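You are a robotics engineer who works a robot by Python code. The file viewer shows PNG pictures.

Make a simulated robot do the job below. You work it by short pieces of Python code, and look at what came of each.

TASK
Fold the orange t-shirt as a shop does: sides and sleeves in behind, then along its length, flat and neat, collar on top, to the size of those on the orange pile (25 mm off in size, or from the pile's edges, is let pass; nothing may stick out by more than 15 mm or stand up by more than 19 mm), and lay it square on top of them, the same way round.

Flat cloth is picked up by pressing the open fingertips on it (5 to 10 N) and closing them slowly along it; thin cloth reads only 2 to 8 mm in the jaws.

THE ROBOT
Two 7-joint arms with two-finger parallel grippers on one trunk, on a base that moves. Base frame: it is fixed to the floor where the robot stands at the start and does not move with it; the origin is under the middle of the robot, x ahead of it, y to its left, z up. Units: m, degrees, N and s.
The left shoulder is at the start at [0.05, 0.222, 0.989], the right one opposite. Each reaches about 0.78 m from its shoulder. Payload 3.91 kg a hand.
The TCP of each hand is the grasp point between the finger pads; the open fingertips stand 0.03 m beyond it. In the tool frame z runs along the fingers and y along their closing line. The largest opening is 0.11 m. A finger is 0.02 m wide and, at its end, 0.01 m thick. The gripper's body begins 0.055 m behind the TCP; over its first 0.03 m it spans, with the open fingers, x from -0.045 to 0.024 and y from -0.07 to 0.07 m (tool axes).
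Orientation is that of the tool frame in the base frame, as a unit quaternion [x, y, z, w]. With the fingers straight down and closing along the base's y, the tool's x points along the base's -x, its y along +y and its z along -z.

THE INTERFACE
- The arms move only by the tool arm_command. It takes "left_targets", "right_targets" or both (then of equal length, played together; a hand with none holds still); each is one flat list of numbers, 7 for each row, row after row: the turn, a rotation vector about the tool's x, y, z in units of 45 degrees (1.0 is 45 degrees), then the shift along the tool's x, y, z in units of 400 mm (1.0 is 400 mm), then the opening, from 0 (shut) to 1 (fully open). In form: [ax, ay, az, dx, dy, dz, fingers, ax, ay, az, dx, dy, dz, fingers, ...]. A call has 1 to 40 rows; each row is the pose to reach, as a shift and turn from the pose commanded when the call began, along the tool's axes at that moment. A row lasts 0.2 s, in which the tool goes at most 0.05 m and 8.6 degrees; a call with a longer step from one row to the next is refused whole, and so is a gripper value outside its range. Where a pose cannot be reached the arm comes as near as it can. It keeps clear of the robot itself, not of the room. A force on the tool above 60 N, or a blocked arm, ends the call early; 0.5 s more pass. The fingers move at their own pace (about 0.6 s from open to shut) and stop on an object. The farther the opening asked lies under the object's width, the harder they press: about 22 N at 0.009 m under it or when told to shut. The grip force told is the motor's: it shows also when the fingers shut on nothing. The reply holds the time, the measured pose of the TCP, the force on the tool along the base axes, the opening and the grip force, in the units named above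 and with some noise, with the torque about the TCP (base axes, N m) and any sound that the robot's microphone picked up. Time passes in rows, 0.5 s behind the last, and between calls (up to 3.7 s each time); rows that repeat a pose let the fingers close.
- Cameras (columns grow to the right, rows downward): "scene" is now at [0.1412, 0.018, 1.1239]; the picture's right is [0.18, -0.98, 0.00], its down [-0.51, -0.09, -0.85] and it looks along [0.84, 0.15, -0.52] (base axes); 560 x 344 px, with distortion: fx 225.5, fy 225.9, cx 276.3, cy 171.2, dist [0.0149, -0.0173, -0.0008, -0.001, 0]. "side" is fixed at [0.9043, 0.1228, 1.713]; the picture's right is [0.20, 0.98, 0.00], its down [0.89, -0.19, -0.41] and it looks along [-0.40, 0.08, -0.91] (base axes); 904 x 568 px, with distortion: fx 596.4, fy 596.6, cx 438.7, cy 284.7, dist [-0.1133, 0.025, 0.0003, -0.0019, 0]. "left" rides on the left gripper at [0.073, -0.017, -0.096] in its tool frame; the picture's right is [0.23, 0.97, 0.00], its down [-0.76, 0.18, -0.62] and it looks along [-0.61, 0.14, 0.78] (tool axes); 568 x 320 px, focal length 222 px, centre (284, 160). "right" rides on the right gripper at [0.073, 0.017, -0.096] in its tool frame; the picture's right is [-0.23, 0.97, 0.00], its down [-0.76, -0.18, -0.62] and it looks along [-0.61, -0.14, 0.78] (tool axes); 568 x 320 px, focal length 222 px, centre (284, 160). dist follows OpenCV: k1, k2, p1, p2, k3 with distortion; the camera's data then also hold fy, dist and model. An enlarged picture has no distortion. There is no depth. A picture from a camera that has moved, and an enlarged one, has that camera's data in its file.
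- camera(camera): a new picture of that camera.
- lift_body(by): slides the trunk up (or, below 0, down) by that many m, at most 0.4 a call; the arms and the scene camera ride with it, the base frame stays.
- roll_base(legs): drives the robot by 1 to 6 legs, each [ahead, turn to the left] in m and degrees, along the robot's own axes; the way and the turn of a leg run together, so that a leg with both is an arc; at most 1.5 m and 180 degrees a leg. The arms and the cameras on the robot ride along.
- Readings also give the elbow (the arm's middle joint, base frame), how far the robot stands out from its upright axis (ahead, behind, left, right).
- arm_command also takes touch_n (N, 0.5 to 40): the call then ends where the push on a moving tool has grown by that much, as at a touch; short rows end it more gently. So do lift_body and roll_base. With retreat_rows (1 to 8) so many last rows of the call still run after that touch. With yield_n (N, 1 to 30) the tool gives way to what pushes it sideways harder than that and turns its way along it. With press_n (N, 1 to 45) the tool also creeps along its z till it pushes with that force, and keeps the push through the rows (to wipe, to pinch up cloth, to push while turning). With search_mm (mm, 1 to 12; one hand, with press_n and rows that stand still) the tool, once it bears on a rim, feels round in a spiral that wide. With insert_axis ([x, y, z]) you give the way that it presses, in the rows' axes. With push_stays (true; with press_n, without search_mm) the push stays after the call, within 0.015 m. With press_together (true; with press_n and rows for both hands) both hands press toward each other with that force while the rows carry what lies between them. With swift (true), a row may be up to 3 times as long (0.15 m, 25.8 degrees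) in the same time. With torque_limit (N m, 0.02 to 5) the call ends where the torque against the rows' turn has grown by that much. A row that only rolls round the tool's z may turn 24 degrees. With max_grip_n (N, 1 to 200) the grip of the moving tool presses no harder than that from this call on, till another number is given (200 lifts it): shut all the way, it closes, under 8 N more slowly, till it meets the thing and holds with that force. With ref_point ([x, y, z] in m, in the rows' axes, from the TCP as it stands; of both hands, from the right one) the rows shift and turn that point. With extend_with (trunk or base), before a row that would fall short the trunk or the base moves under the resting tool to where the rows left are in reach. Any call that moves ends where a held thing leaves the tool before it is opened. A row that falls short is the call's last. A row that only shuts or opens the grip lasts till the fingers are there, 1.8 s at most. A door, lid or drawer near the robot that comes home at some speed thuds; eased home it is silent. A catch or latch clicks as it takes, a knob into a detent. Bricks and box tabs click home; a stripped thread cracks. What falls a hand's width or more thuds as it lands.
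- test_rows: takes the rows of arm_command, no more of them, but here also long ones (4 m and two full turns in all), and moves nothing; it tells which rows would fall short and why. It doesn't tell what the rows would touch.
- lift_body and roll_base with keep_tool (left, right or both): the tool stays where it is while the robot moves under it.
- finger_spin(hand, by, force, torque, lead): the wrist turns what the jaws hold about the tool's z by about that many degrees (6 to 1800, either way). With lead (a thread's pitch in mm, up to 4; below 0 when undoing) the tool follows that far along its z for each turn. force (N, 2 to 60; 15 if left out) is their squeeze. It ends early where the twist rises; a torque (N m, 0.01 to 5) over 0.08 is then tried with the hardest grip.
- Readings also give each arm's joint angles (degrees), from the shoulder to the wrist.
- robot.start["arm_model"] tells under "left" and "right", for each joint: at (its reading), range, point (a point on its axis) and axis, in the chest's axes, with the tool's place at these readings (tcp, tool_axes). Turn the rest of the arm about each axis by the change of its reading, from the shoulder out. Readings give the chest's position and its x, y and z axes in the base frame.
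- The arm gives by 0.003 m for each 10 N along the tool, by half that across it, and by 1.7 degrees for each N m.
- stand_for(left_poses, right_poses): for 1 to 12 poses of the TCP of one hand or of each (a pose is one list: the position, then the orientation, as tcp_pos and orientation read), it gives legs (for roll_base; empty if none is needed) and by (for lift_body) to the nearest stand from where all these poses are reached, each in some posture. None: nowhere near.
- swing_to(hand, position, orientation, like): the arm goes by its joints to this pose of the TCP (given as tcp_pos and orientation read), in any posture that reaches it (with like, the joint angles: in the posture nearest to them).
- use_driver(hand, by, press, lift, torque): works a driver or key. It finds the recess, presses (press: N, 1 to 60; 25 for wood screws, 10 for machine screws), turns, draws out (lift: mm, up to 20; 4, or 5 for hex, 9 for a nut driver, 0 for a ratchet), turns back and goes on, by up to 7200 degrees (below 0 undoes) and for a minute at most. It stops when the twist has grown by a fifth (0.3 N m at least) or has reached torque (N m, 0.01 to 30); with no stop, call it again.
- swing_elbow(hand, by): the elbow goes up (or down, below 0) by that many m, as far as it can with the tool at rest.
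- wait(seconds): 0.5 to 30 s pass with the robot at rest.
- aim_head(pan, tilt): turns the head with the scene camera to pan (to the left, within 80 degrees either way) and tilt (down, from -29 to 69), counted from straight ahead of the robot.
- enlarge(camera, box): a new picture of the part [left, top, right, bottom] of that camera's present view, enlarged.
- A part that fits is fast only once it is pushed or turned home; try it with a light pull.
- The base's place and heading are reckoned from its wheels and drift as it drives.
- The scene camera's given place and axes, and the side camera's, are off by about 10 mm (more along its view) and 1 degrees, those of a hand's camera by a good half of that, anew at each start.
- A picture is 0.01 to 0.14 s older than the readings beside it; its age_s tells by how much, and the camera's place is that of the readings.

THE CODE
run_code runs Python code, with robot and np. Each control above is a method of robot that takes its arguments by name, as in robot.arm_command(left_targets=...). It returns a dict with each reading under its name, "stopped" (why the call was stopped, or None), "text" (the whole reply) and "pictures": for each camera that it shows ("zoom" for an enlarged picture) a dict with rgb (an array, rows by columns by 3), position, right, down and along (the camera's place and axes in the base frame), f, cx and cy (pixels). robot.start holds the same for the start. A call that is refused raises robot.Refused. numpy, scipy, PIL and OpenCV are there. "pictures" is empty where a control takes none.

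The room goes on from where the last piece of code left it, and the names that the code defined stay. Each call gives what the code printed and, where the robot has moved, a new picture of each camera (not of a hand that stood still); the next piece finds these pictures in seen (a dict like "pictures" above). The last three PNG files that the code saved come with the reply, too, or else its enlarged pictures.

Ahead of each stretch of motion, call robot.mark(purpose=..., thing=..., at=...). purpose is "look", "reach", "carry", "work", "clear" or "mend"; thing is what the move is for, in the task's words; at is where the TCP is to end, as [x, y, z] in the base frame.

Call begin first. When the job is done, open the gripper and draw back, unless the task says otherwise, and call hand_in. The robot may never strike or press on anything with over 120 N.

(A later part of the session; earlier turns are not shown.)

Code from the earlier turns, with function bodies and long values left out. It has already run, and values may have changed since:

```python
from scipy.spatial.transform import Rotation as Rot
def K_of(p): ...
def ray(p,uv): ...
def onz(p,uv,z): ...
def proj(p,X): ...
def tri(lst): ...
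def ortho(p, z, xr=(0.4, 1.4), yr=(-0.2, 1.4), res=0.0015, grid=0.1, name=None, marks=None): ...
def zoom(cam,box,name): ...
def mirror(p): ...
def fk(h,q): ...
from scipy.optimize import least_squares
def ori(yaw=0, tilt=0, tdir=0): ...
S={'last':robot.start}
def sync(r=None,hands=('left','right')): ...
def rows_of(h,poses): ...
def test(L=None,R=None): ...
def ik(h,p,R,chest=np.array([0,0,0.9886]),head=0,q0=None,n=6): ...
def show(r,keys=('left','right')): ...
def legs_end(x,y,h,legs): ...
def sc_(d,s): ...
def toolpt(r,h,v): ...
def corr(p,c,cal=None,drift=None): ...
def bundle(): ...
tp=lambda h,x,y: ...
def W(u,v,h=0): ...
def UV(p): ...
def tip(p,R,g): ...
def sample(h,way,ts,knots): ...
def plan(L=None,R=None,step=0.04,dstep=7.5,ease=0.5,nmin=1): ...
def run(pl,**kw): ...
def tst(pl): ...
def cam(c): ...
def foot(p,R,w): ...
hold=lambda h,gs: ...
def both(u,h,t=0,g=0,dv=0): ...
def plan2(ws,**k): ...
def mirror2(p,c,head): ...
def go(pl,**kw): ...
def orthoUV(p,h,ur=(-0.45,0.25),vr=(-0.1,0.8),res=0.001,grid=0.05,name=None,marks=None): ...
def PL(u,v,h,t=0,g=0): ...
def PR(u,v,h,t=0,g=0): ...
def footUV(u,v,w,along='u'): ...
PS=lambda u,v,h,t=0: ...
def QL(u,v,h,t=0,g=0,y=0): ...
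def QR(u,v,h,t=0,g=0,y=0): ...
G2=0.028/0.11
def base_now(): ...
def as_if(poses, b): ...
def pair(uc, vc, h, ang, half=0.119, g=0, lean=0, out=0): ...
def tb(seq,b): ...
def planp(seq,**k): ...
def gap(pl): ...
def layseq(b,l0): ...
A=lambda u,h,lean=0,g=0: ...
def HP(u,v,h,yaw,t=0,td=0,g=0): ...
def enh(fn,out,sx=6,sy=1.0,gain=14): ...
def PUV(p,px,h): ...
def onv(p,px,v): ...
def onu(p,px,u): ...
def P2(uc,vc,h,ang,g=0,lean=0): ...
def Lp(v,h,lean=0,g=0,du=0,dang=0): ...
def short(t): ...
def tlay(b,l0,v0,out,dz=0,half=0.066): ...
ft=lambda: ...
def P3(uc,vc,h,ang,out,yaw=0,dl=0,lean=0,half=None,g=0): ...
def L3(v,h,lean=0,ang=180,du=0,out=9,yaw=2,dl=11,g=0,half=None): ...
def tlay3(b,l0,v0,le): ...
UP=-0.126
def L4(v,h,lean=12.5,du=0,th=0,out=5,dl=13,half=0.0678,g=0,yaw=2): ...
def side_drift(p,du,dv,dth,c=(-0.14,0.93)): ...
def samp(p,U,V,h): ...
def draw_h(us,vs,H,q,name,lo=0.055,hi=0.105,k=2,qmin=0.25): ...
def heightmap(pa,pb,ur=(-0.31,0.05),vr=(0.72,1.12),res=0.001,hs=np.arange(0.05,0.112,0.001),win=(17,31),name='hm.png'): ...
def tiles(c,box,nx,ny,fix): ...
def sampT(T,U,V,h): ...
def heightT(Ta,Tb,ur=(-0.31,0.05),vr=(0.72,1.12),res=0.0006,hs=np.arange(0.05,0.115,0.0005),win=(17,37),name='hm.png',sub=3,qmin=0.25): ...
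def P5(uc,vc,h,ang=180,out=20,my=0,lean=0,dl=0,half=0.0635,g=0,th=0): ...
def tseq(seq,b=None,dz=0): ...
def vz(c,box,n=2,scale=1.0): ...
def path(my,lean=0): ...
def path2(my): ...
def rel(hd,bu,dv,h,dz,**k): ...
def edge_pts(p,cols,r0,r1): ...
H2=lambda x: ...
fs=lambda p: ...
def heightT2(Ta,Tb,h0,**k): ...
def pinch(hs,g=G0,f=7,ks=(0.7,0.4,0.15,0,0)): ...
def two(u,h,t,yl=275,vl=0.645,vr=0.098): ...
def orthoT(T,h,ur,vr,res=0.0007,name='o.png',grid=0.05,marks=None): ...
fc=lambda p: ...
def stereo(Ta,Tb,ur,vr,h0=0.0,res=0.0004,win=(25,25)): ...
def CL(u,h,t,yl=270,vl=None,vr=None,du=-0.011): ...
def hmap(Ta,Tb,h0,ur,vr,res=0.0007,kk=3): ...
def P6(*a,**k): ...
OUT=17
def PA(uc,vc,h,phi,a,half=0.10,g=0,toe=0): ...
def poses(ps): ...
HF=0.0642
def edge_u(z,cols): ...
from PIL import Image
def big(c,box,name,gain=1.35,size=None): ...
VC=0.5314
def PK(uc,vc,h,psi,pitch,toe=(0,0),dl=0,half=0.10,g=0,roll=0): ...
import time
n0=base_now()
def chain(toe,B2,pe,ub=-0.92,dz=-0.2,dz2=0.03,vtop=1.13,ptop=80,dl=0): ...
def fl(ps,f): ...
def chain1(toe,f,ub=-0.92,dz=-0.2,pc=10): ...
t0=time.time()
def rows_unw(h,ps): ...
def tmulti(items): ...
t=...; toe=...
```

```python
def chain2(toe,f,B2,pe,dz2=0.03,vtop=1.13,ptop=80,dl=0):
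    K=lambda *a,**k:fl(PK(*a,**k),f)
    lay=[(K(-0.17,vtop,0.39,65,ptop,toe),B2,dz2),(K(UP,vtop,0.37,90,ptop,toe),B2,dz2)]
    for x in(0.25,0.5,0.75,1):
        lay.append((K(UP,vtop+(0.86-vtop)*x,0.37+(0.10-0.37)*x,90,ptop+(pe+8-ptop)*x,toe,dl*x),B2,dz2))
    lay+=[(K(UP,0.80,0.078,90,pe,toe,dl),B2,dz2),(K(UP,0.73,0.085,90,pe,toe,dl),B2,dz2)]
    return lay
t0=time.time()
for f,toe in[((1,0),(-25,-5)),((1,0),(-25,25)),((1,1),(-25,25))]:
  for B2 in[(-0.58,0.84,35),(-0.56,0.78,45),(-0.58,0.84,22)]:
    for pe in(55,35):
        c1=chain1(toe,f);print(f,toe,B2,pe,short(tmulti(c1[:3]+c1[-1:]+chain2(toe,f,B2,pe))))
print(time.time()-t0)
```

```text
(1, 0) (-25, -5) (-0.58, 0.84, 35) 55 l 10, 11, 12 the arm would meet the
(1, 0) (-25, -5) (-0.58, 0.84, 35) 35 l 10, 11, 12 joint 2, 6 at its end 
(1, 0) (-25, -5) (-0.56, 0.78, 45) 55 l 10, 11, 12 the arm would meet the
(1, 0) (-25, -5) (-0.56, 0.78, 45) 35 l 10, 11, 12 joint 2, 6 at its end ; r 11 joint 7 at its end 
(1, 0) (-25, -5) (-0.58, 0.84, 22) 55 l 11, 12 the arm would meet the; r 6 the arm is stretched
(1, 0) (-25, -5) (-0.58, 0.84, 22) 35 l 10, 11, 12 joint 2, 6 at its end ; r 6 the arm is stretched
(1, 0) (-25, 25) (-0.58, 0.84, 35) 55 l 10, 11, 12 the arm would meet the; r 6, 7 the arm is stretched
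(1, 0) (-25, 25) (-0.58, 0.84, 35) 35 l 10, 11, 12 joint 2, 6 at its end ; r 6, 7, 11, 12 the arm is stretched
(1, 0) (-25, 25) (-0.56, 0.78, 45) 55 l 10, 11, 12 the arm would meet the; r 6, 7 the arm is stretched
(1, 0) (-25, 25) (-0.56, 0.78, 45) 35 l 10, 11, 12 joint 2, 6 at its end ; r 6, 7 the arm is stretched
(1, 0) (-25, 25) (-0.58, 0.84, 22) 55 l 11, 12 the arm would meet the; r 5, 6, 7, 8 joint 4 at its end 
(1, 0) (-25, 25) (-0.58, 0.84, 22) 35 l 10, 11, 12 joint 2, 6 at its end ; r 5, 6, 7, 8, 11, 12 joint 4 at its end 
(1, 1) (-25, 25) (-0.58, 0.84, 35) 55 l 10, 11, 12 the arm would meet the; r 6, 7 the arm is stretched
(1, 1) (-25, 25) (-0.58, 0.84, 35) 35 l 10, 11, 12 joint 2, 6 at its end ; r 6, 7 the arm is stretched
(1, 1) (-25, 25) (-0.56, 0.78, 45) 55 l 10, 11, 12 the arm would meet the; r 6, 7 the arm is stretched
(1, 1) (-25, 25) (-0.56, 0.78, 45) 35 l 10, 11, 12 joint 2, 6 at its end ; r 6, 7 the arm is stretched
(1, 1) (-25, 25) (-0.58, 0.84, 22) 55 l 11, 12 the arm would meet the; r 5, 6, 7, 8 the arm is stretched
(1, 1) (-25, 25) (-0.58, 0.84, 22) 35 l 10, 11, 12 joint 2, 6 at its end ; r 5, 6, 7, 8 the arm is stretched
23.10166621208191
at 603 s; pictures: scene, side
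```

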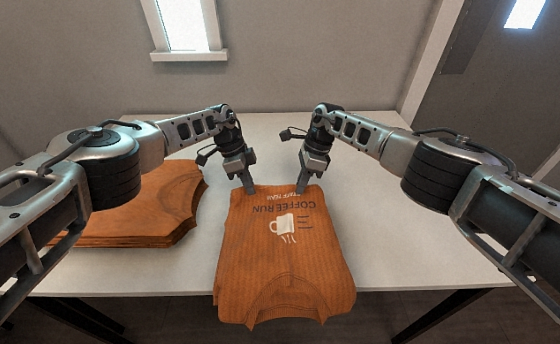

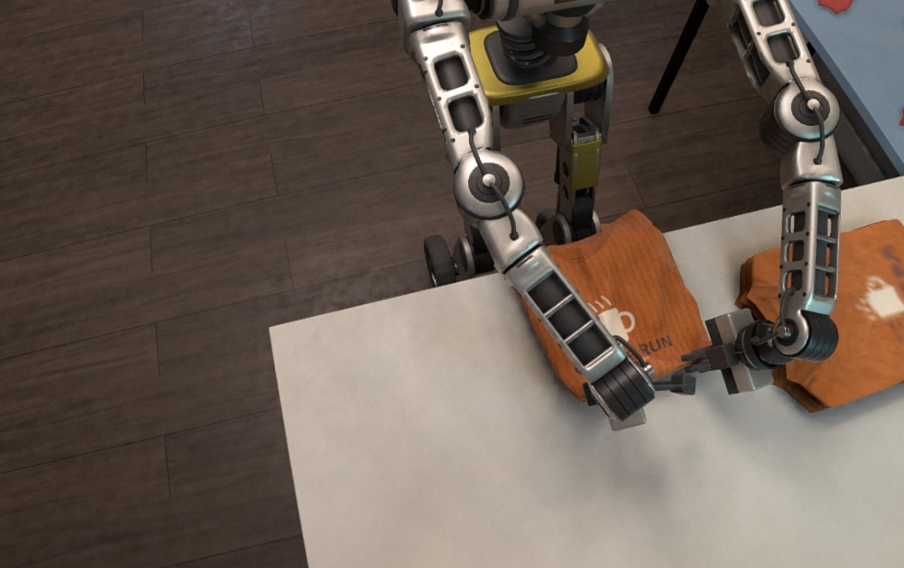

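```python
t0=time.time();f=(1,0)
for toe in[(-25,-5),(-38,-15)]:
  c1=chain1(toe,f);print(toe,short(tmulti(c1)))
  for B2 in[(-0.58,0.76,32),(-0.60,0.80,25),(-0.56,0.72,32),(-0.56,0.76,22),(-0.62,0.84,28)]:
    for pe in(65,50):
        print(toe,B2,pe,short(tmulti(c1[:3]+c1[-1:]+chain2(toe,f,B2,pe,vtop=1.11,ptop=75))))
print(time.time()-t0)
```

```text
(-25, -5) OK
(-25, -5) (-0.58, 0.76, 32) 65 l 12 the arm would meet the; r 6 the arm is stretched
(-25, -5) (-0.58, 0.76, 32) 50 l 11, 12 the arm would meet the; r 6 the arm is stretched
(-25, -5) (-0.6, 0.8, 25) 65 l 11, 12 the arm would meet the; r 6, 7 the arm is stretched
(-25, -5) (-0.6, 0.8, 25) 50 l 11, 12 the arm would meet the; r 6 the arm is stretched
(-25, -5) (-0.56, 0.72, 32) 65 l 12 the arm would meet the; r 6, 7 joint 2 at its end 
(-25, -5) (-0.56, 0.72, 32) 50 l 12 the arm would meet the; r 6, 7 joint 2 at its end 
(-25, -5) (-0.56, 0.76, 22) 65 l 12 the arm would meet the; r 6, 7 joint 2 at its end 
(-25, -5) (-0.56, 0.76, 22) 50 l 12 joint 2, 6 at its end ; r 6, 7 joint 2 at its end 
(-25, -5) (-0.62, 0.84, 28) 65 l 11, 12 the arm would meet the; r 6 the arm is stretched
(-25, -5) (-0.62, 0.84, 28) 50 l 10, 11, 12 the arm would meet the; r 6 the arm is stretched
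(-38, -15) OK
(-38, -15) (-0.58, 0.76, 32) 65 l 12 the arm would meet the
(-38, -15) (-0.58, 0.76, 32) 50 l 11, 12 the arm would meet the
(-38, -15) (-0.6, 0.8, 25) 65 l 12 the arm would meet the; r 6 joint 2, 4 at its end 
(-38, -15) (-0.6, 0.8, 25) 50 l 11, 12 the arm would meet the; r 6 joint 2, 4 at its end 
(-38, -15) (-0.56, 0.72, 32) 65 l 12 the arm would meet the; r 6 joint 2 at its end 
(-38, -15) (-0.56, 0.72, 32) 50 l 12 the arm would meet the; r 6 joint 2 at its end 
(-38, -15) (-0.56, 0.76, 22) 65 l 12 the arm would meet the; r 6 joint 2 at its end 
(-38, -15) (-0.56, 0.76, 22) 50 l 12 the arm would meet the; r 6 joint 2 at its end 
(-38, -15) (-0.62, 0.84, 28) 65 l 11, 12 the arm would meet the
(-38, -15) (-0.62, 0.84, 28) 50 l 10, 11, 12 the arm would meet the
24.115391731262207
at 603 s; pictures: scene, side
```

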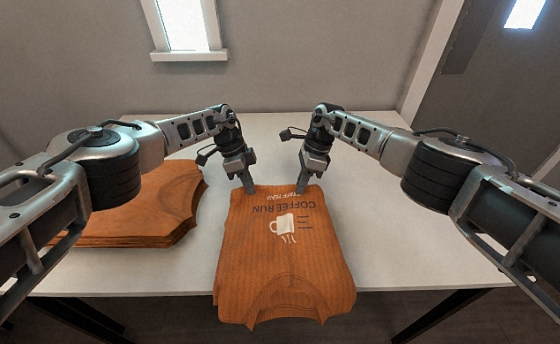

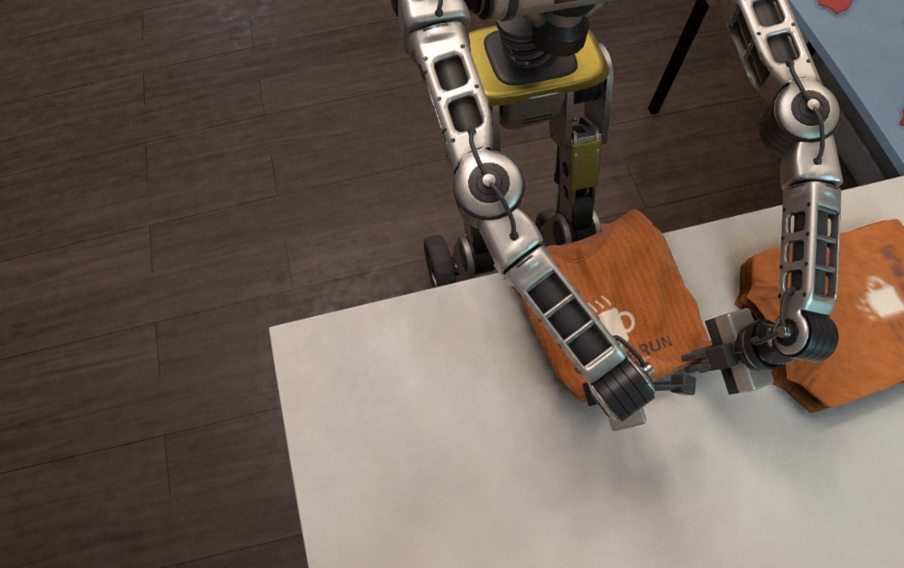

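```python
TOE=(-30,-10);FF=(1,0)
KK=lambda *a,**k:fl(PK(*a,toe=k.pop('toe',TOE),**k),FF)
GO=0.10/0.11
op=P6(-0.122,VC,0.042,89,OUT,0,12,half=HF,g=G2)
up=P6(-0.122,VC,0.105,89,OUT,0,8,half=0.08,g=G2)
m1=fl(PK(-0.16,0.53,0.155,-1,78,(-24,8),half=0.11,g=0.5),(0.4,0))
m2=fl(PK(-0.20,0.527,0.185,-1,48,(-30,-4),half=0.11,g=0.8),(0.8,0))
e=KK(-0.243,0.525,0.20,-1,12,half=0.104,g=GO)
p2=planp([up,m1,m2,e],step=0.04,dstep=8,ease=0.3)
pl={h:[op[k],op[k]]+[(p,R,max(g,G2)) for p,R,g in p2[h]] for k,h in enumerate(('left','right'))}
print(len(pl['left']),gap(pl))
print(robot.test_rows(left_targets=rows_unw('left',pl['left']),right_targets=rows_unw('right',pl['right']))['text'])
tst(pl)
c1=chain1(TOE,FF);print(short(tmulti([(up,n0,0),(m1,n0,0),(m2,n0,0),(e,n0,0)]+c1[4:])))
print(np.round(np.linalg.norm(np.array(rows_unw('left',pl['left'])).reshape(-1,7)[:,:3],axis=1)*45))
```

```text
37 0.06309374988108765
every row is in reach
every row is in reach
OK
[  0.   0.   2.   3.   6.  12.  18.  24.  31.  38.  45.  52.  60.  67.  75.  83.  91.  98. 106. 114. 122. 130. 137. 145. 153. 160. 167. 173. 178.
 183. 188. 193. 197. 201. 205. 209. 213.]
at 603 s; pictures: scene, side
```

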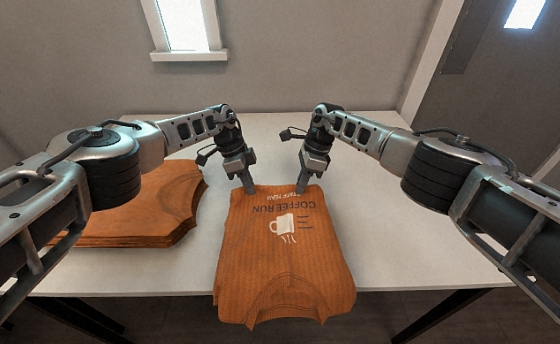

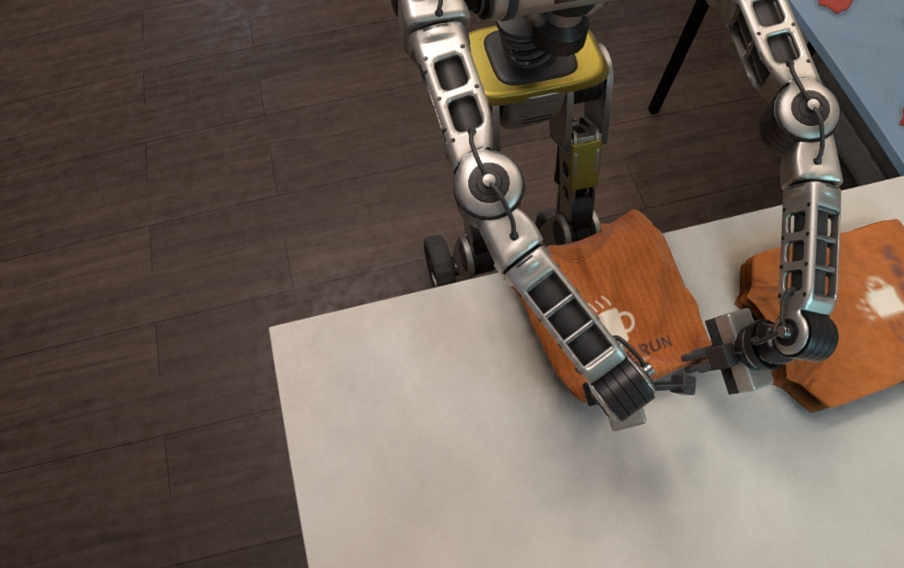

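```python
robot.mark(purpose='clear',thing='orange t-shirt',at=[float(x) for x in up[0][0]])
p1=planp([up],step=0.025,dstep=8)
pl={h:[op[k],op[k]]+[(p,R,G2) for p,R,g in p1[h]] for k,h in enumerate(('left','right'))}
r=go(pl);ft()
```

```text
t 605.1 stopped: None | base [0.1932, 0.4772, 1.0] chest [0.1908, 0.4791, 1.1699]
  left [0.7535, 0.5805, 0.911] F [0.8, -0.3, 0.8] w 0.0281 g 0.0 q [87.7, 15.6, -105.0, 48.9, -61.9, 74.8, 119.1]
  right [0.7558, 0.4029, 0.9107] F [-1.1, -0.8, -0.6] w 0.0281 g 0.1 q [77.5, 14.6, -79.7, 47.9, -85.0, 84.8, -57.4]
   ["left joints allow a turn about the tool's z of: [290.0, -60.0]", "right joints allow a turn about the tool's z of: [230.0, -110.0]", 'stops so far: 2']
[array([-0.1206,  0.6114,  0.105 ]), array([-0.1234,  0.4514,  0.105 ])]
at 605 s; pictures: scene, right, left, side
```

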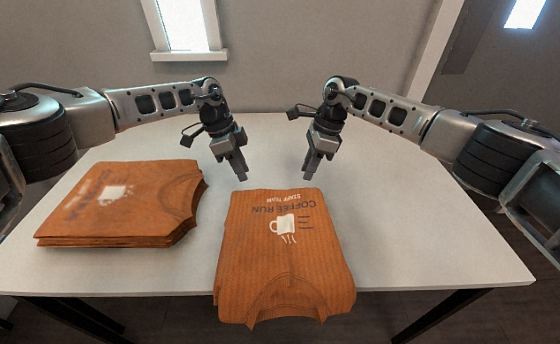

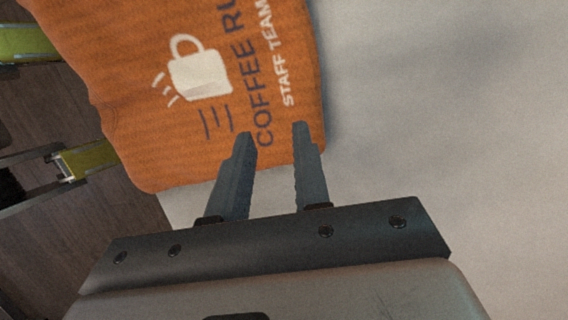

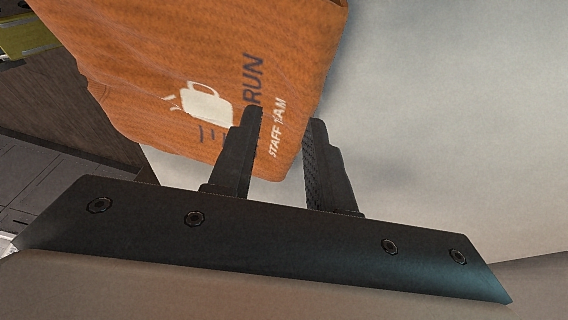

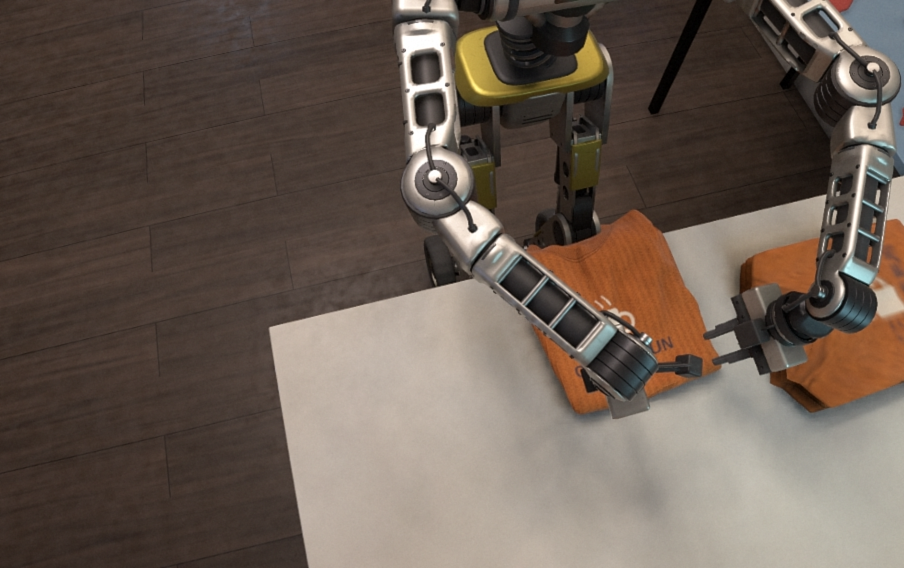

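```python
robot.mark(purpose='reach',thing='orange t-shirt',at=[float(x) for x in W(-0.39,0.64,0.03)])
pl=planp([m1,m2,e],step=0.04,dstep=8,ease=0.3);print(len(pl['left']),gap(pl))
r=go(pl)
if r and not r['stopped']:
    r=robot.roll_base(legs=[[-0.23,0]]);show(r);sync(r);print(base_now());ft()
Tc=tiles('scene',[215,130,345,255],2,3,fc)
Ts=tiles('side',[500,195,735,425],2,3,fs)
orthoT(Tc,0.022,(-0.48,-0.06),(0.32,0.75),res=0.0005,name='a.png')
orthoT(Ts,0.022,(-0.48,-0.06),(0.32,0.75),res=0.0005,name='b.png')
us,vs,H,q=hmap(Ts,Tc,0.0,(-0.46,-0.07),(0.36,0.70))
```

```text
33 0.0630937498810877
t 612.6 stopped: None | base [0.1932, 0.4771, 1.0] chest [0.1908, 0.4792, 1.17]
  left [0.6031, 0.6008, 0.9821] F [1.6, -5.9, 1.8] w 0.0993 g 0.1 q [-7.3, 30.8, -18.8, 136.3, -164.2, 35.6, -71.8]
  right [0.6025, 0.3822, 0.9835] F [0.0, 0.4, 0.4] w 0.1003 g 0.0 q [101.3, 8.4, -136.3, 131.7, -160.8, 115.0, 53.5]
   ["left joints allow a turn about the tool's z of: [100.0, -90.0]", "right joints allow a turn about the tool's z of: [120.0, -240.0]", 'stops so far: 2']
t 614.6 stopped: None | base [-0.0356, 0.4743, 1.0] chest [-0.0368, 0.4762, 1.17]
  left [0.3752, 0.5985, 0.9822] F [1.3, -4.4, 2.2] w 0.0993 g 0.1 q [-7.3, 30.9, -18.9, 136.3, -164.1, 35.7, -71.7]
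  right [0.375, 0.3802, 0.9835] F [-1.0, 0.5, 1.0] w 0.1003 g 0.2 q [101.3, 8.4, -136.2, 131.7, -160.8, 115.0, 53.4]
[-0.9102  0.5394 -0.7   ]
[array([-0.4695,  0.6341,  0.1999]), array([-0.4726,  0.4257,  0.2003])]
at 615 s; pictures: scene, right, left, side, a.png, b.png, hm.png
```

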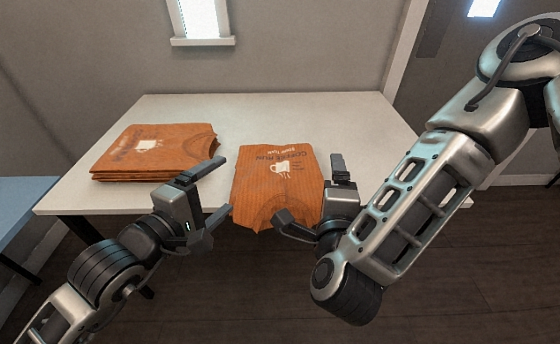

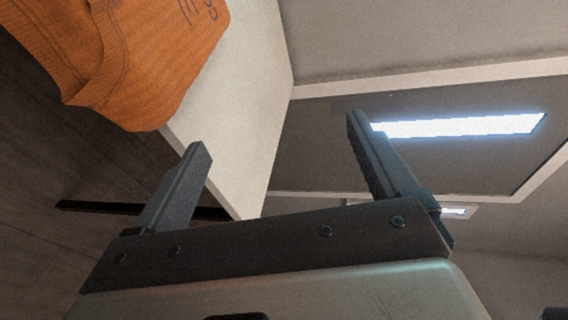

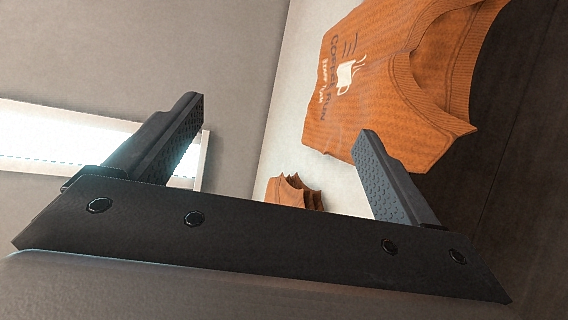

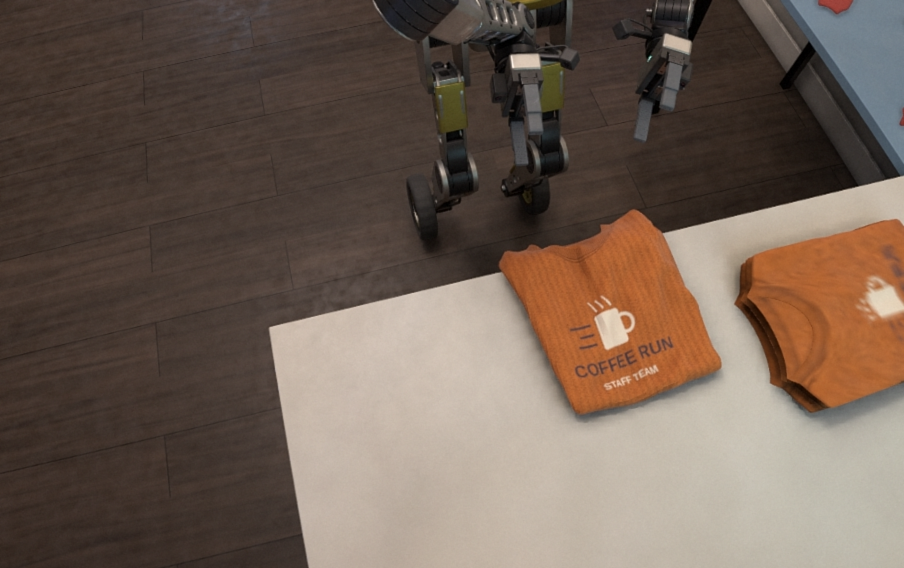

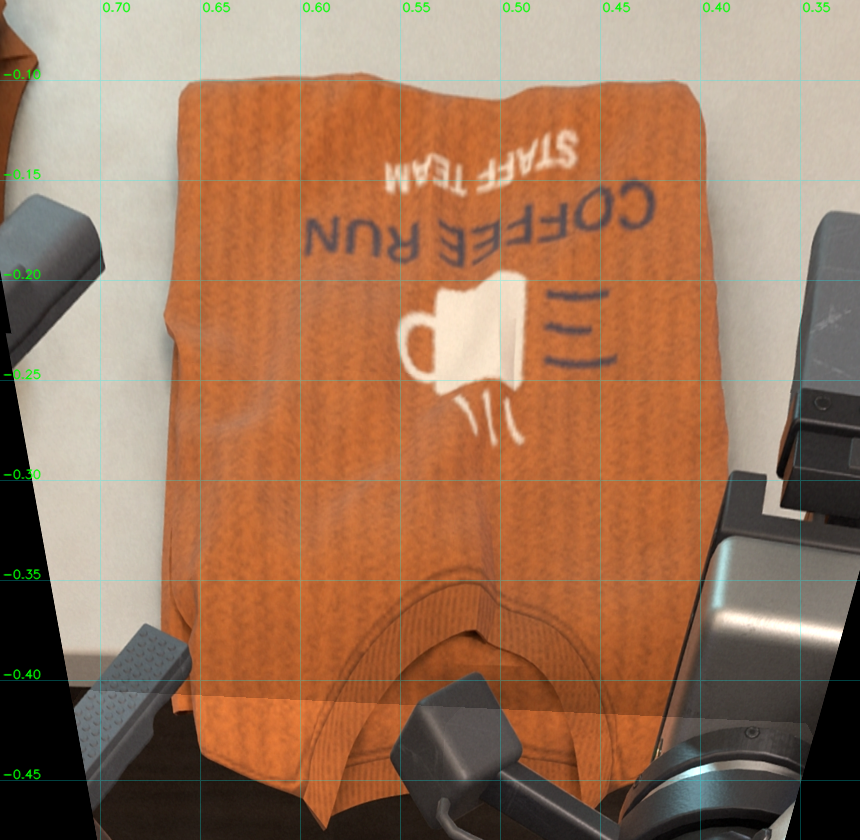

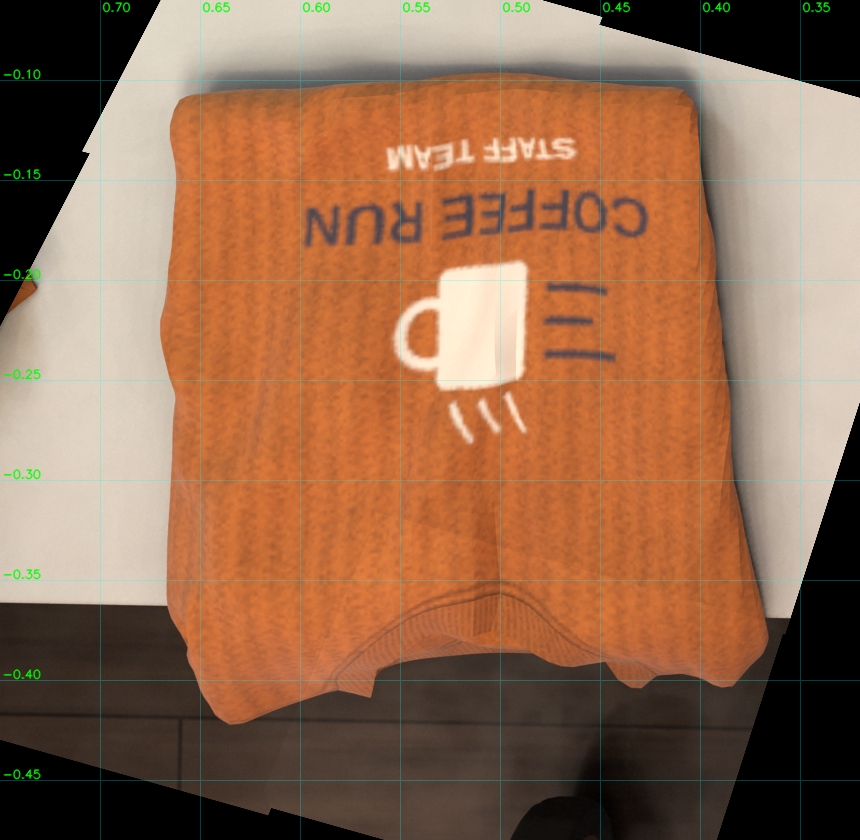

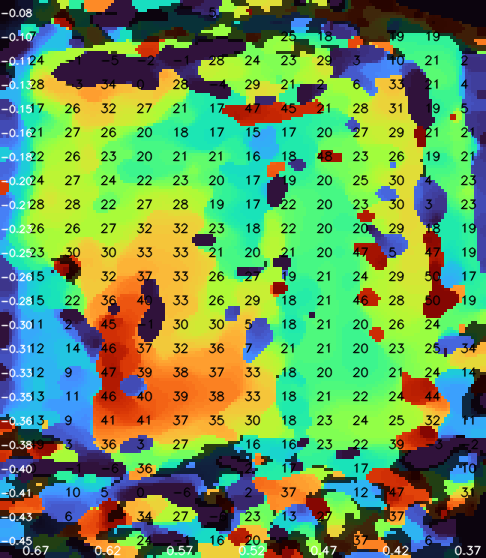

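```python
n0=base_now();B1=n0;dz=-0.2
def chainG(toe=TOE,pc=12,dz=-0.2):
    K=lambda *a,**k:KK(*a,toe=toe,half=0.104,**k)
    return [(K(-0.46,0.53,-0.015,-1,pc),B1,dz),(K(-0.39,0.53,-0.015,-1,pc),B1,dz),(K(-0.385,0.53,0.035,-1,pc),B1,dz),(K(-0.36,0.53,0.04,-1,pc),B1,dz),
         (K(-0.33,0.53,0.12,-1,35),B1,dz),(K(-0.32,0.53,0.2,-1,55),B1,dz),(K(-0.36,0.53,0.39,-1,70),B1,0.03),(K(-0.42,0.53,0.39,-1,80),B1,0.03)]
print(short(tmulti(chainG()+chain2(TOE,FF,(-0.58,0.78,33),60,vtop=1.11,ptop=75))))
ch=np.array(S['last']['chest position']);hd=S['last']['robot x, y, heading'][2]
def ikrow(h,pose,b,dz,q0):
    p,R,g=as_if([pose],b)[0]
    return ik(h,p-[0,0,dz],R,chest=ch,head=hd,q0=q0,n=1)
for k,h,q0 in((0,'left',[10,25,-20,110,0,-10,-90]),(1,'right',[10,10,0,110,0,-10,-90])):
    q=q0
    for ps,b,d in chainG()+chain2(TOE,FF,(-0.58,0.78,33),60,vtop=1.11,ptop=75):
        e_,q=ikrow(h,ps[k],b,d,q);print(h,round(e_,3),np.round(q),np.round(fk(h,q)[2][3],2))
```

```text
l 15, 16 the arm would meet the
left 0.0 [  49.   62.  -87.  132.  -33.  -42. -169.] [ 0.17  0.48 -0.1 ]
left 0.013 [  54.   56.  -84.  119.  -29.  -33. -168.] [ 0.2   0.46 -0.1 ]
left 0.038 [  66.   58.  -89.  123.  -20.  -34. -169.] [ 0.21  0.47 -0.07]
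left 0.01 [  73.   56.  -93.  118.  -16.  -32. -169.] [ 0.22  0.46 -0.06]
left 0.0 [ 135.   37. -143.  108.   43.  -10. -168.] [0.24 0.39 0.16]
left 0.398 [ 145.   31. -145.  104.   66.   -9. -170.] [0.21 0.37 0.2 ]
left 0.515 [ 146.   33. -145.  111.   76.  -14. -170.] [0.21 0.37 0.2 ]
left 0.594 [ 153.   35. -145.  121.   86.  -19. -170.] [0.18 0.39 0.21]
left 0.156 [ 156.   40. -140.  120.  106.  -40. -170.] [0.16 0.4  0.21]
left 0.008 [ 144.   27. -127.  114.  100.  -54. -138.] [0.22 0.34 0.21]
left 0.014 [ 133.   19. -119.  119.   84.  -59. -117.] [0.27 0.3  0.19]
left 0.013 [ 119.    7. -115.  120.   70.  -68. -100.] [0.31 0.24 0.14]
left 0.05 [ 104.   -5. -114.  113.   60.  -76.  -92.] [0.34 0.18 0.06]
left 0.041 [  82.  -15. -113.  101.   46.  -89.  -94.] [ 0.33  0.13 -0.05]
left 0.047 [  32.  -21.  -90.   85.  -10. -108. -136.] [ 0.19  0.1  -0.23]
left 0.341 [  23.  -21.  -90.   88.  -20.  -96. -139.] [ 0.15  0.1  -0.25]
right 0.0 [  65.   29. -106.  128.  -18. -113. -169.] [ 0.29 -0.35 -0.12]
right 0.0 [  68.   29. -101.  117.  -13. -100. -169.] [ 0.3  -0.35 -0.1 ]
right 0.009 [  78.   30. -102.  121.   -4. -101. -170.] [ 0.31 -0.35 -0.06]
right 0.002 [  80.   29. -102.  116.   -2.  -97. -170.] [ 0.32 -0.35 -0.05]
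right 0.007 [ 128.   19. -125.  105.   61.  -68. -170.] [ 0.28 -0.3   0.17]
right 0.418 [ 151.    5. -145.   98.   87.  -44. -170.] [ 0.21 -0.24  0.25]
right 0.551 [ 145.   12. -136.  102.   90.  -56. -170.] [ 0.23 -0.27  0.23]
right 0.586 [ 120.   24.  -96.   99.   90.  -97. -170.] [ 0.29 -0.33  0.14]
right 0.753 [ 147.    5. -145.  103.   64.  -25. -170.] [ 0.23 -0.24  0.24]
right 0.0 [ 117.  -10. -144.   26.  -27.   76. -122.] [ 0.32 -0.16  0.12]
right 0.013 [ 126.    5. -145.   64.  -34.   53. -115.] [ 0.3  -0.24  0.16]
right 0.046 [ 124.   18. -145.   82.  -46.   41. -111.] [ 0.3  -0.3   0.15]
right 0.046 [ 119.   32. -145.   93.  -65.   33. -104.] [ 0.28 -0.37  0.11]
right 0.068 [ 111.   44. -145.   97.  -78.   26. -104.] [ 0.26 -0.42  0.06]
right 0.023 [ 107.   61. -145.  103.  -86.   18. -110.] [ 0.2  -0.48  0.03]
right 0.035 [ 110.   78. -143.  108.  -92.   26. -117.] [ 0.13 -0.51  0.01]
at 615 s; pictures: scene, side
```

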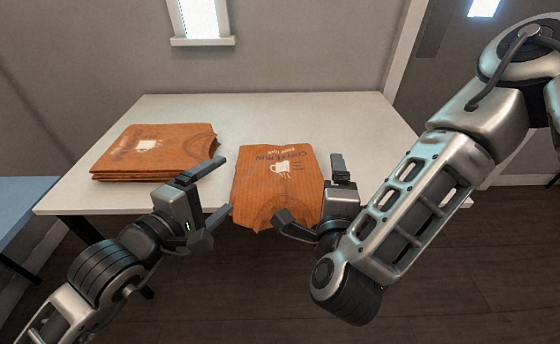

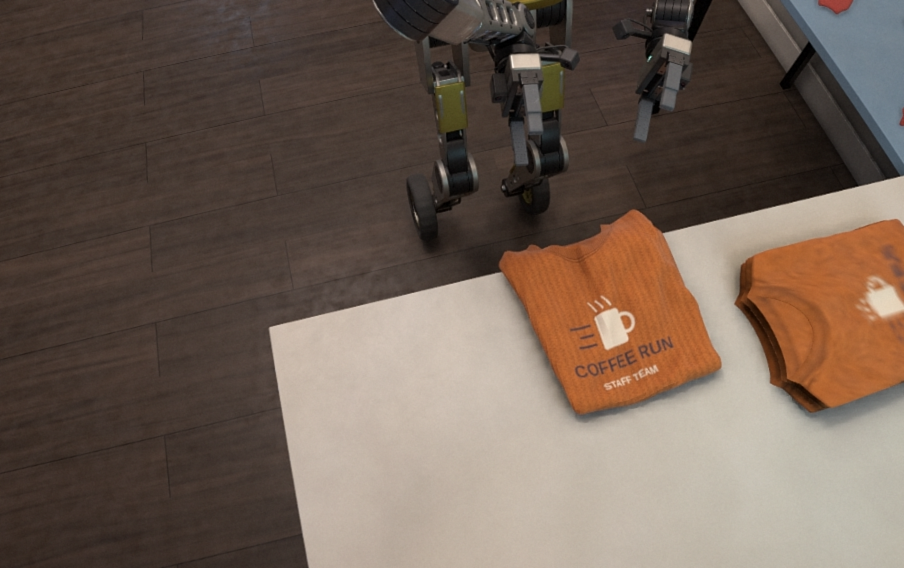

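```python
def ik3(h,pose,b,dz,j3,q0):
    p,R,g=as_if([pose],b)[0];p=p-[0,0,dz]
    Rc=Rot.from_euler('z',hd,degrees=True);pl_=Rc.inv().apply(np.array(p)-ch);Rl=Rc.inv()*R
    def f(x):
        q=np.r_[x[:2],j3,x[2:]];t,Rm,_=fk(h,q);return np.r_[(t-pl_)*10,(Rot.from_matrix(Rm)*Rl.inv()).as_rotvec()]
    s=least_squares(f,np.r_[q0[:2],q0[3:]],x_scale=50,max_nfev=100)
    return np.linalg.norm(s.fun),np.r_[s.x[:2],j3,s.x[2:]]
cg=chainG()
for k,h in((0,'left'),(1,'right')):
    for i in(0,3,4,5,7):
        q=np.array([-7,31,-19,136,-164,36,-72.])
        print(h,'pose',i)
        for j3 in(10,-20,-50,-80,-110):
            e_,q=ik3(h,cg[i][0][k],cg[i][1],cg[i][2],j3,q);print('   ',round(e_,3),np.round(q))
```

```text
left pose 0
    0.0 [ -11.  -25.   10.  132. -139.   65. -141.]
    0.0 [  -6.   31.  -20.  132. -163.   33.  -73.]
    0.0 [  17.   55.  -50.  132. -199.   33.  -17.]
    0.0 [  43.   62.  -80.  132. -212.   40.    7.]
    0.0 [  70.   60. -110.  132. -218.   48.   23.]
left pose 3
    0.0 [  14.  -18.   10.  118. -148.   68. -127.]
    0.0 [  18.   26.  -20.  118. -150.   43.  -80.]
    0.0 [  37.   48.  -50.  118. -169.   32.  -35.]
    0.0 [  62.   56.  -80.  118. -188.   31.   -2.]
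    0.0 [  87.   54. -110.  118. -201.   35.   24.]
left pose 4
    0.0 [  44.  -15.   10.  108. -163.  100. -100.]
    0.0 [  47.   22.  -20.  108. -135.   80.  -67.]
    0.0 [  65.   44.  -50.  108. -122.   59.  -50.]
    0.0 [  88.   51.  -80.  108. -117.   43.  -39.]
    0.0 [ 111.   49. -110.  108. -115.   29.  -27.]
left pose 5
    0.0 [  70.  -10.   10.   84. -162.  118.  -84.]
    0.0 [  72.   15.  -20.   84. -125.  102.  -61.]
    0.0 [  86.   33.  -50.   84. -100.   82.  -53.]
    0.0 [104.  40. -80.  84. -82.  65. -53.]
    0.0 [ 124.   38. -110.   84.  -61.   50.  -59.]
left pose 7
    0.0 [  67.  -12.   10.   92. -154.  143.  -65.]
    0.0 [  69.   17.  -20.   92. -108.  120.  -39.]
    0.0 [ 84.  36. -50.  92. -84.  96. -36.]
    0.0 [104.  43. -80.  92. -67.  79. -41.]
    0.0 [ 125.   42. -110.   92.  -49.   66.  -50.]
right pose 0
    0.072 [ -43. -108.   10.  128. -124.   57. -236.]
    0.0 [ -53.  -75.  -20.  128. -135.   24. -204.]
    0.0 [ -89.  -85.  -50.  128. -127.   33. -220.]
    0.0 [-120.  -86.  -80.  128. -125.   35. -223.]
    0.0 [-152.  -86. -110.  128. -125.   37. -225.]
right pose 3
    0.0 [   2.  -67.   10.  116. -199.   23. -141.]
    0.0 [ -49. -106.  -20.  116. -143.   31. -226.]
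    0.0 [ -74.  -98.  -50.  116. -151.   26. -209.]
    0.0 [-101.  -97.  -80.  116. -157.   24. -201.]
    0.0 [-129.  -97. -110.  116. -162.   23. -193.]
right pose 4
    0.0 [  41.  -51.   10.  105. -236.   76. -106.]
    0.0 [  45.  -13.  -20.  105. -206.  102.  -76.]
    0.0 [  65.   16.  -50.  105. -168.  107.  -39.]
    0.0 [  90.   27.  -80.  105. -144.   96.  -15.]
    0.0 [ 115.   25. -110.  105. -127.   79.    2.]
right pose 5
    0.0 [  74.  -32.   10.   78. -225.  113.  -96.]
    0.0 [  76.   -8.  -20.   78. -183.  123.  -71.]
    0.0 [  89.   11.  -50.   78. -141.  115.  -45.]
    0.0 [ 107.   19.  -80.   78. -113.   99.  -33.]
    0.0 [ 127.   17. -110.   78.  -89.   80.  -29.]
right pose 7
    0.0 [  72.  -34.   10.   82. -234.  138. -107.]
    0.0 [  74.   -8.  -20.   82. -171.  148.  -66.]
    0.0 [  88.   12.  -50.   82. -117.  133.  -34.]
    0.0 [107.  21. -80.  82. -90. 112. -28.]
    0.0 [ 128.   19. -110.   82.  -68.   93.  -32.]
at 615 s; pictures: none, as the robot has not moved
```

```python
r=robot.lift_body(by=-0.2);show(r);sync(r);print(base_now());ft()
def hv(c,name,box=None,gain=1.3):
    p=robot.camera(camera=c)['pictures'][c] if box is None else robot.enlarge(camera=c,box=box)['pictures']['zoom']
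    im=Image.fromarray(np.clip(p['rgb']*gain,0,255).astype(np.uint8));im=im.resize((im.width*2,im.height*2),Image.LANCZOS)
    im.save(name);return corr(p,c)
zl=hv('left','a.png');zr=hv('right','b.png');zs=big('scene',[170,90,400,260],'c.png',1.4)
```

```text
t 617.6 stopped: None | base [-0.0388, 0.4761, 1.0] chest [-0.0372, 0.4762, 0.97]
  left [0.3746, 0.5985, 0.7826] F [2.0, -5.5, 2.6] w 0.0993 g 0.0 q [-7.3, 30.9, -18.9, 136.4, -164.2, 35.7, -71.6]
  right [0.3745, 0.3802, 0.7842] F [1.2, 0.8, 0.7] w 0.1003 g 0.0 q [101.4, 8.4, -136.1, 131.8, -160.6, 115.0, 53.4]
[-0.9106  0.5395 -0.7   ]
[array([-0.4701,  0.6341,  0.0003]), array([-0.4731,  0.4257,  0.001 ])]
at 618 s; pictures: scene, right, left, side, a.png, b.png, c.png
```

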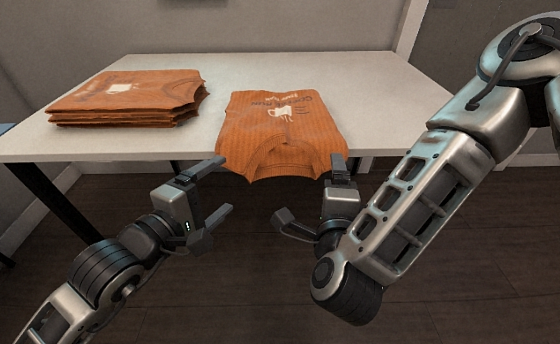

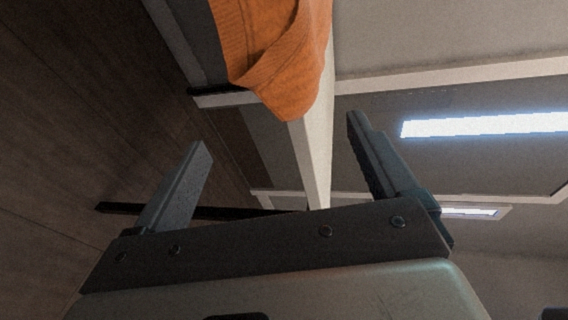

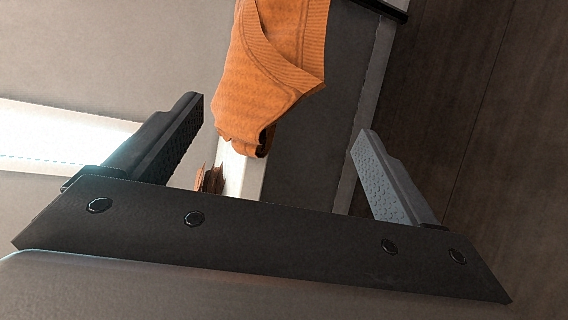

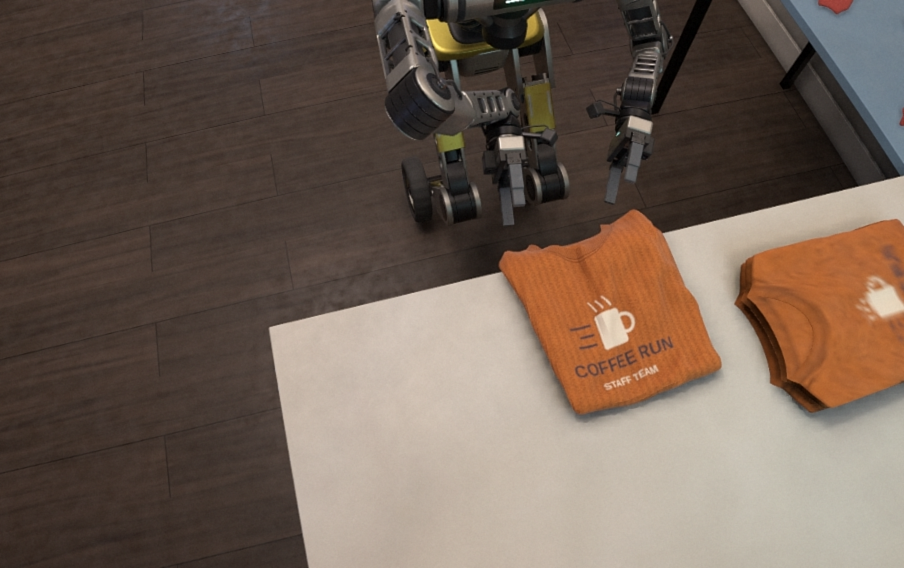

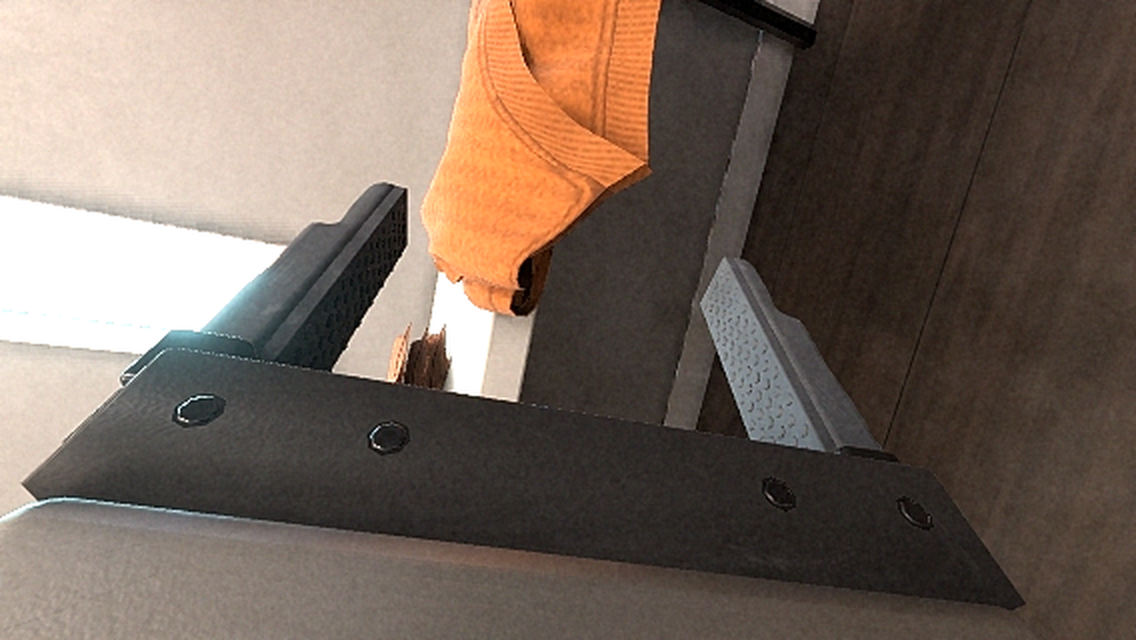

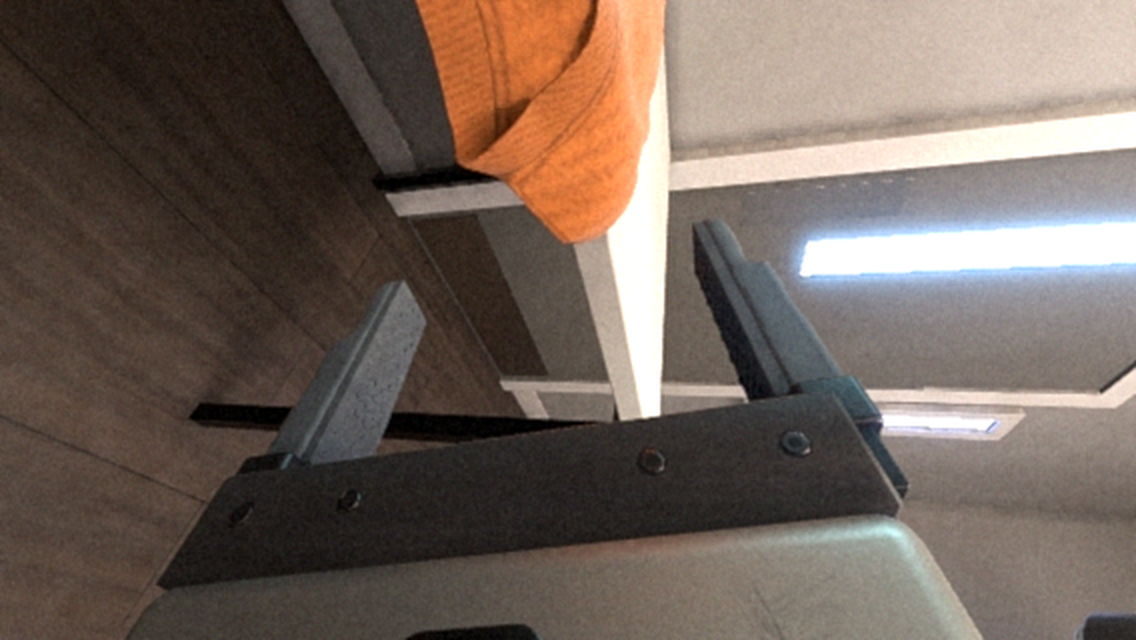

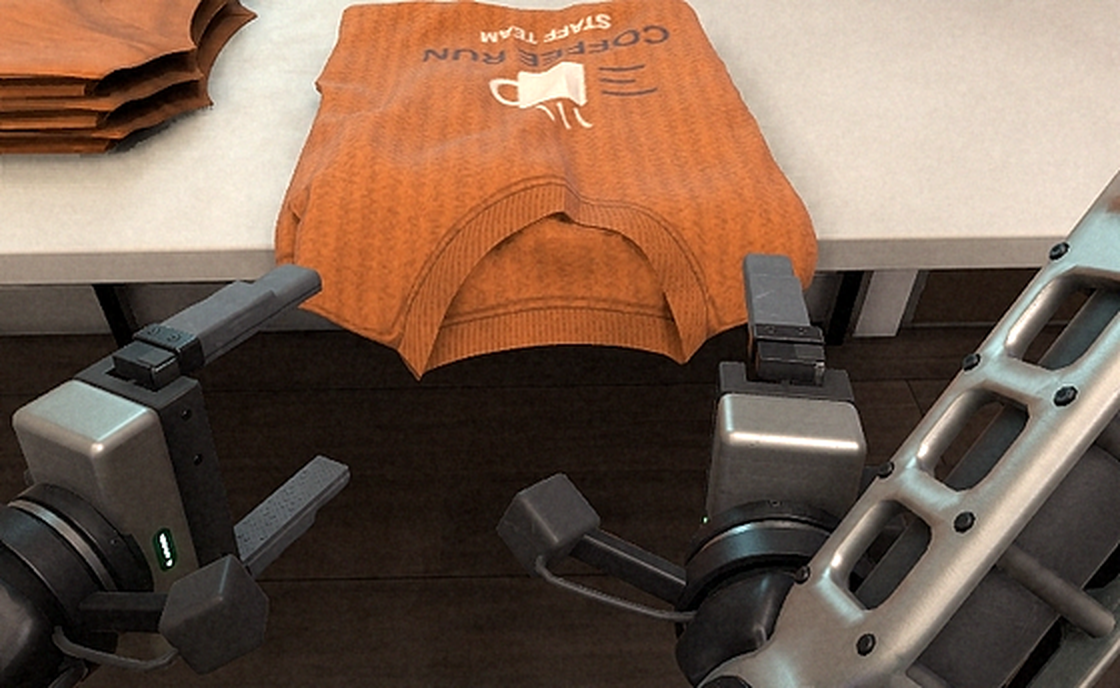

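```python
T3=lambda *a:(lambda X,e:(np.round(UV(X),4),e))(*tri([(p,H2(px)) for p,px in a]))
print('Ltip',T3((zl,(649,167)),(zs,(419,380))))
print('Rtip',T3((zr,(460,164)),(zs,(686,366))))
print('Lneck seam',T3((zl,(600,193)),(zs,(400,348))))
print('Rneck seam',T3((zr,(505,180)),(zs,(718,331))))
print('edge scene top',[PUV(zs,H2(p),0.002) for p in[(20,256),(260,251),(830,240),(1020,236)]],'lower',[onu(zs,H2(p),-0.375) for p in[(20,285),(200,281),(830,271),(1000,268)]])
# table top edge seen by the hand cams
print('L cam',np.round(UV(zl['position']),3),[PUV(zl,H2(p),0.002) for p in[(495,318),(484,392)]],[onu(zl,H2(p),-0.372) for p in[(495,318),(484,392),(533,320),(521,398)]])
print('R cam',np.round(UV(zr['position']),3),[PUV(zr,H2(p),0.002) for p in[(607,240),(640,412)]],[onu(zr,H2(p),-0.378) for p in[(607,240),(640,412),(573,246),(617,418)]])
zl2=hv('left','a.png',[185,60,365,175],1.05);zr2=hv('right','b.png',[195,30,375,140],1.3)
```

```text
Ltip (array([-0.4403,  0.5927, -0.0354]), [np.float64(0.0009), np.float64(0.0009)])
Rtip (array([-0.4348,  0.4493, -0.0369]), [np.float64(0.0013), np.float64(0.0013)])
Lneck seam (array([-0.4274,  0.6037, -0.0228]), [np.float64(0.0024), np.float64(0.0024)])
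Rneck seam (array([-0.4157,  0.4289, -0.0303]), [np.float64(0.0008), np.float64(0.0008)])
edge scene top [array([-0.371,  0.814,  0.002]), array([-0.373,  0.68 ,  0.002]), array([-0.38 ,  0.363,  0.002]), array([-0.382,  0.257,  0.002])] lower [array([-0.375,  0.819, -0.015]), array([-0.375,  0.718, -0.017]), array([-0.375,  0.356, -0.025]), array([-0.375,  0.256, -0.027])]
L cam [-0.606  0.637  0.043] [array([-0.367,  0.674,  0.002]), array([-0.374,  0.714,  0.002])] [array([-0.372,  0.673,  0.003]), array([-0.372,  0.714,  0.002]), array([-0.372,  0.671, -0.018]), array([-0.372,  0.716, -0.02 ])]
R cam [-0.578  0.531  0.05 ] [array([-0.383,  0.364,  0.002]), array([-0.393,  0.171,  0.002])] [array([-0.378,  0.359,  0.001]), array([-0.378,  0.142, -0.002]), array([-0.378,  0.356, -0.021]), array([-0.378,  0.127, -0.026])]
at 618 s; pictures: a.png, b.png
```

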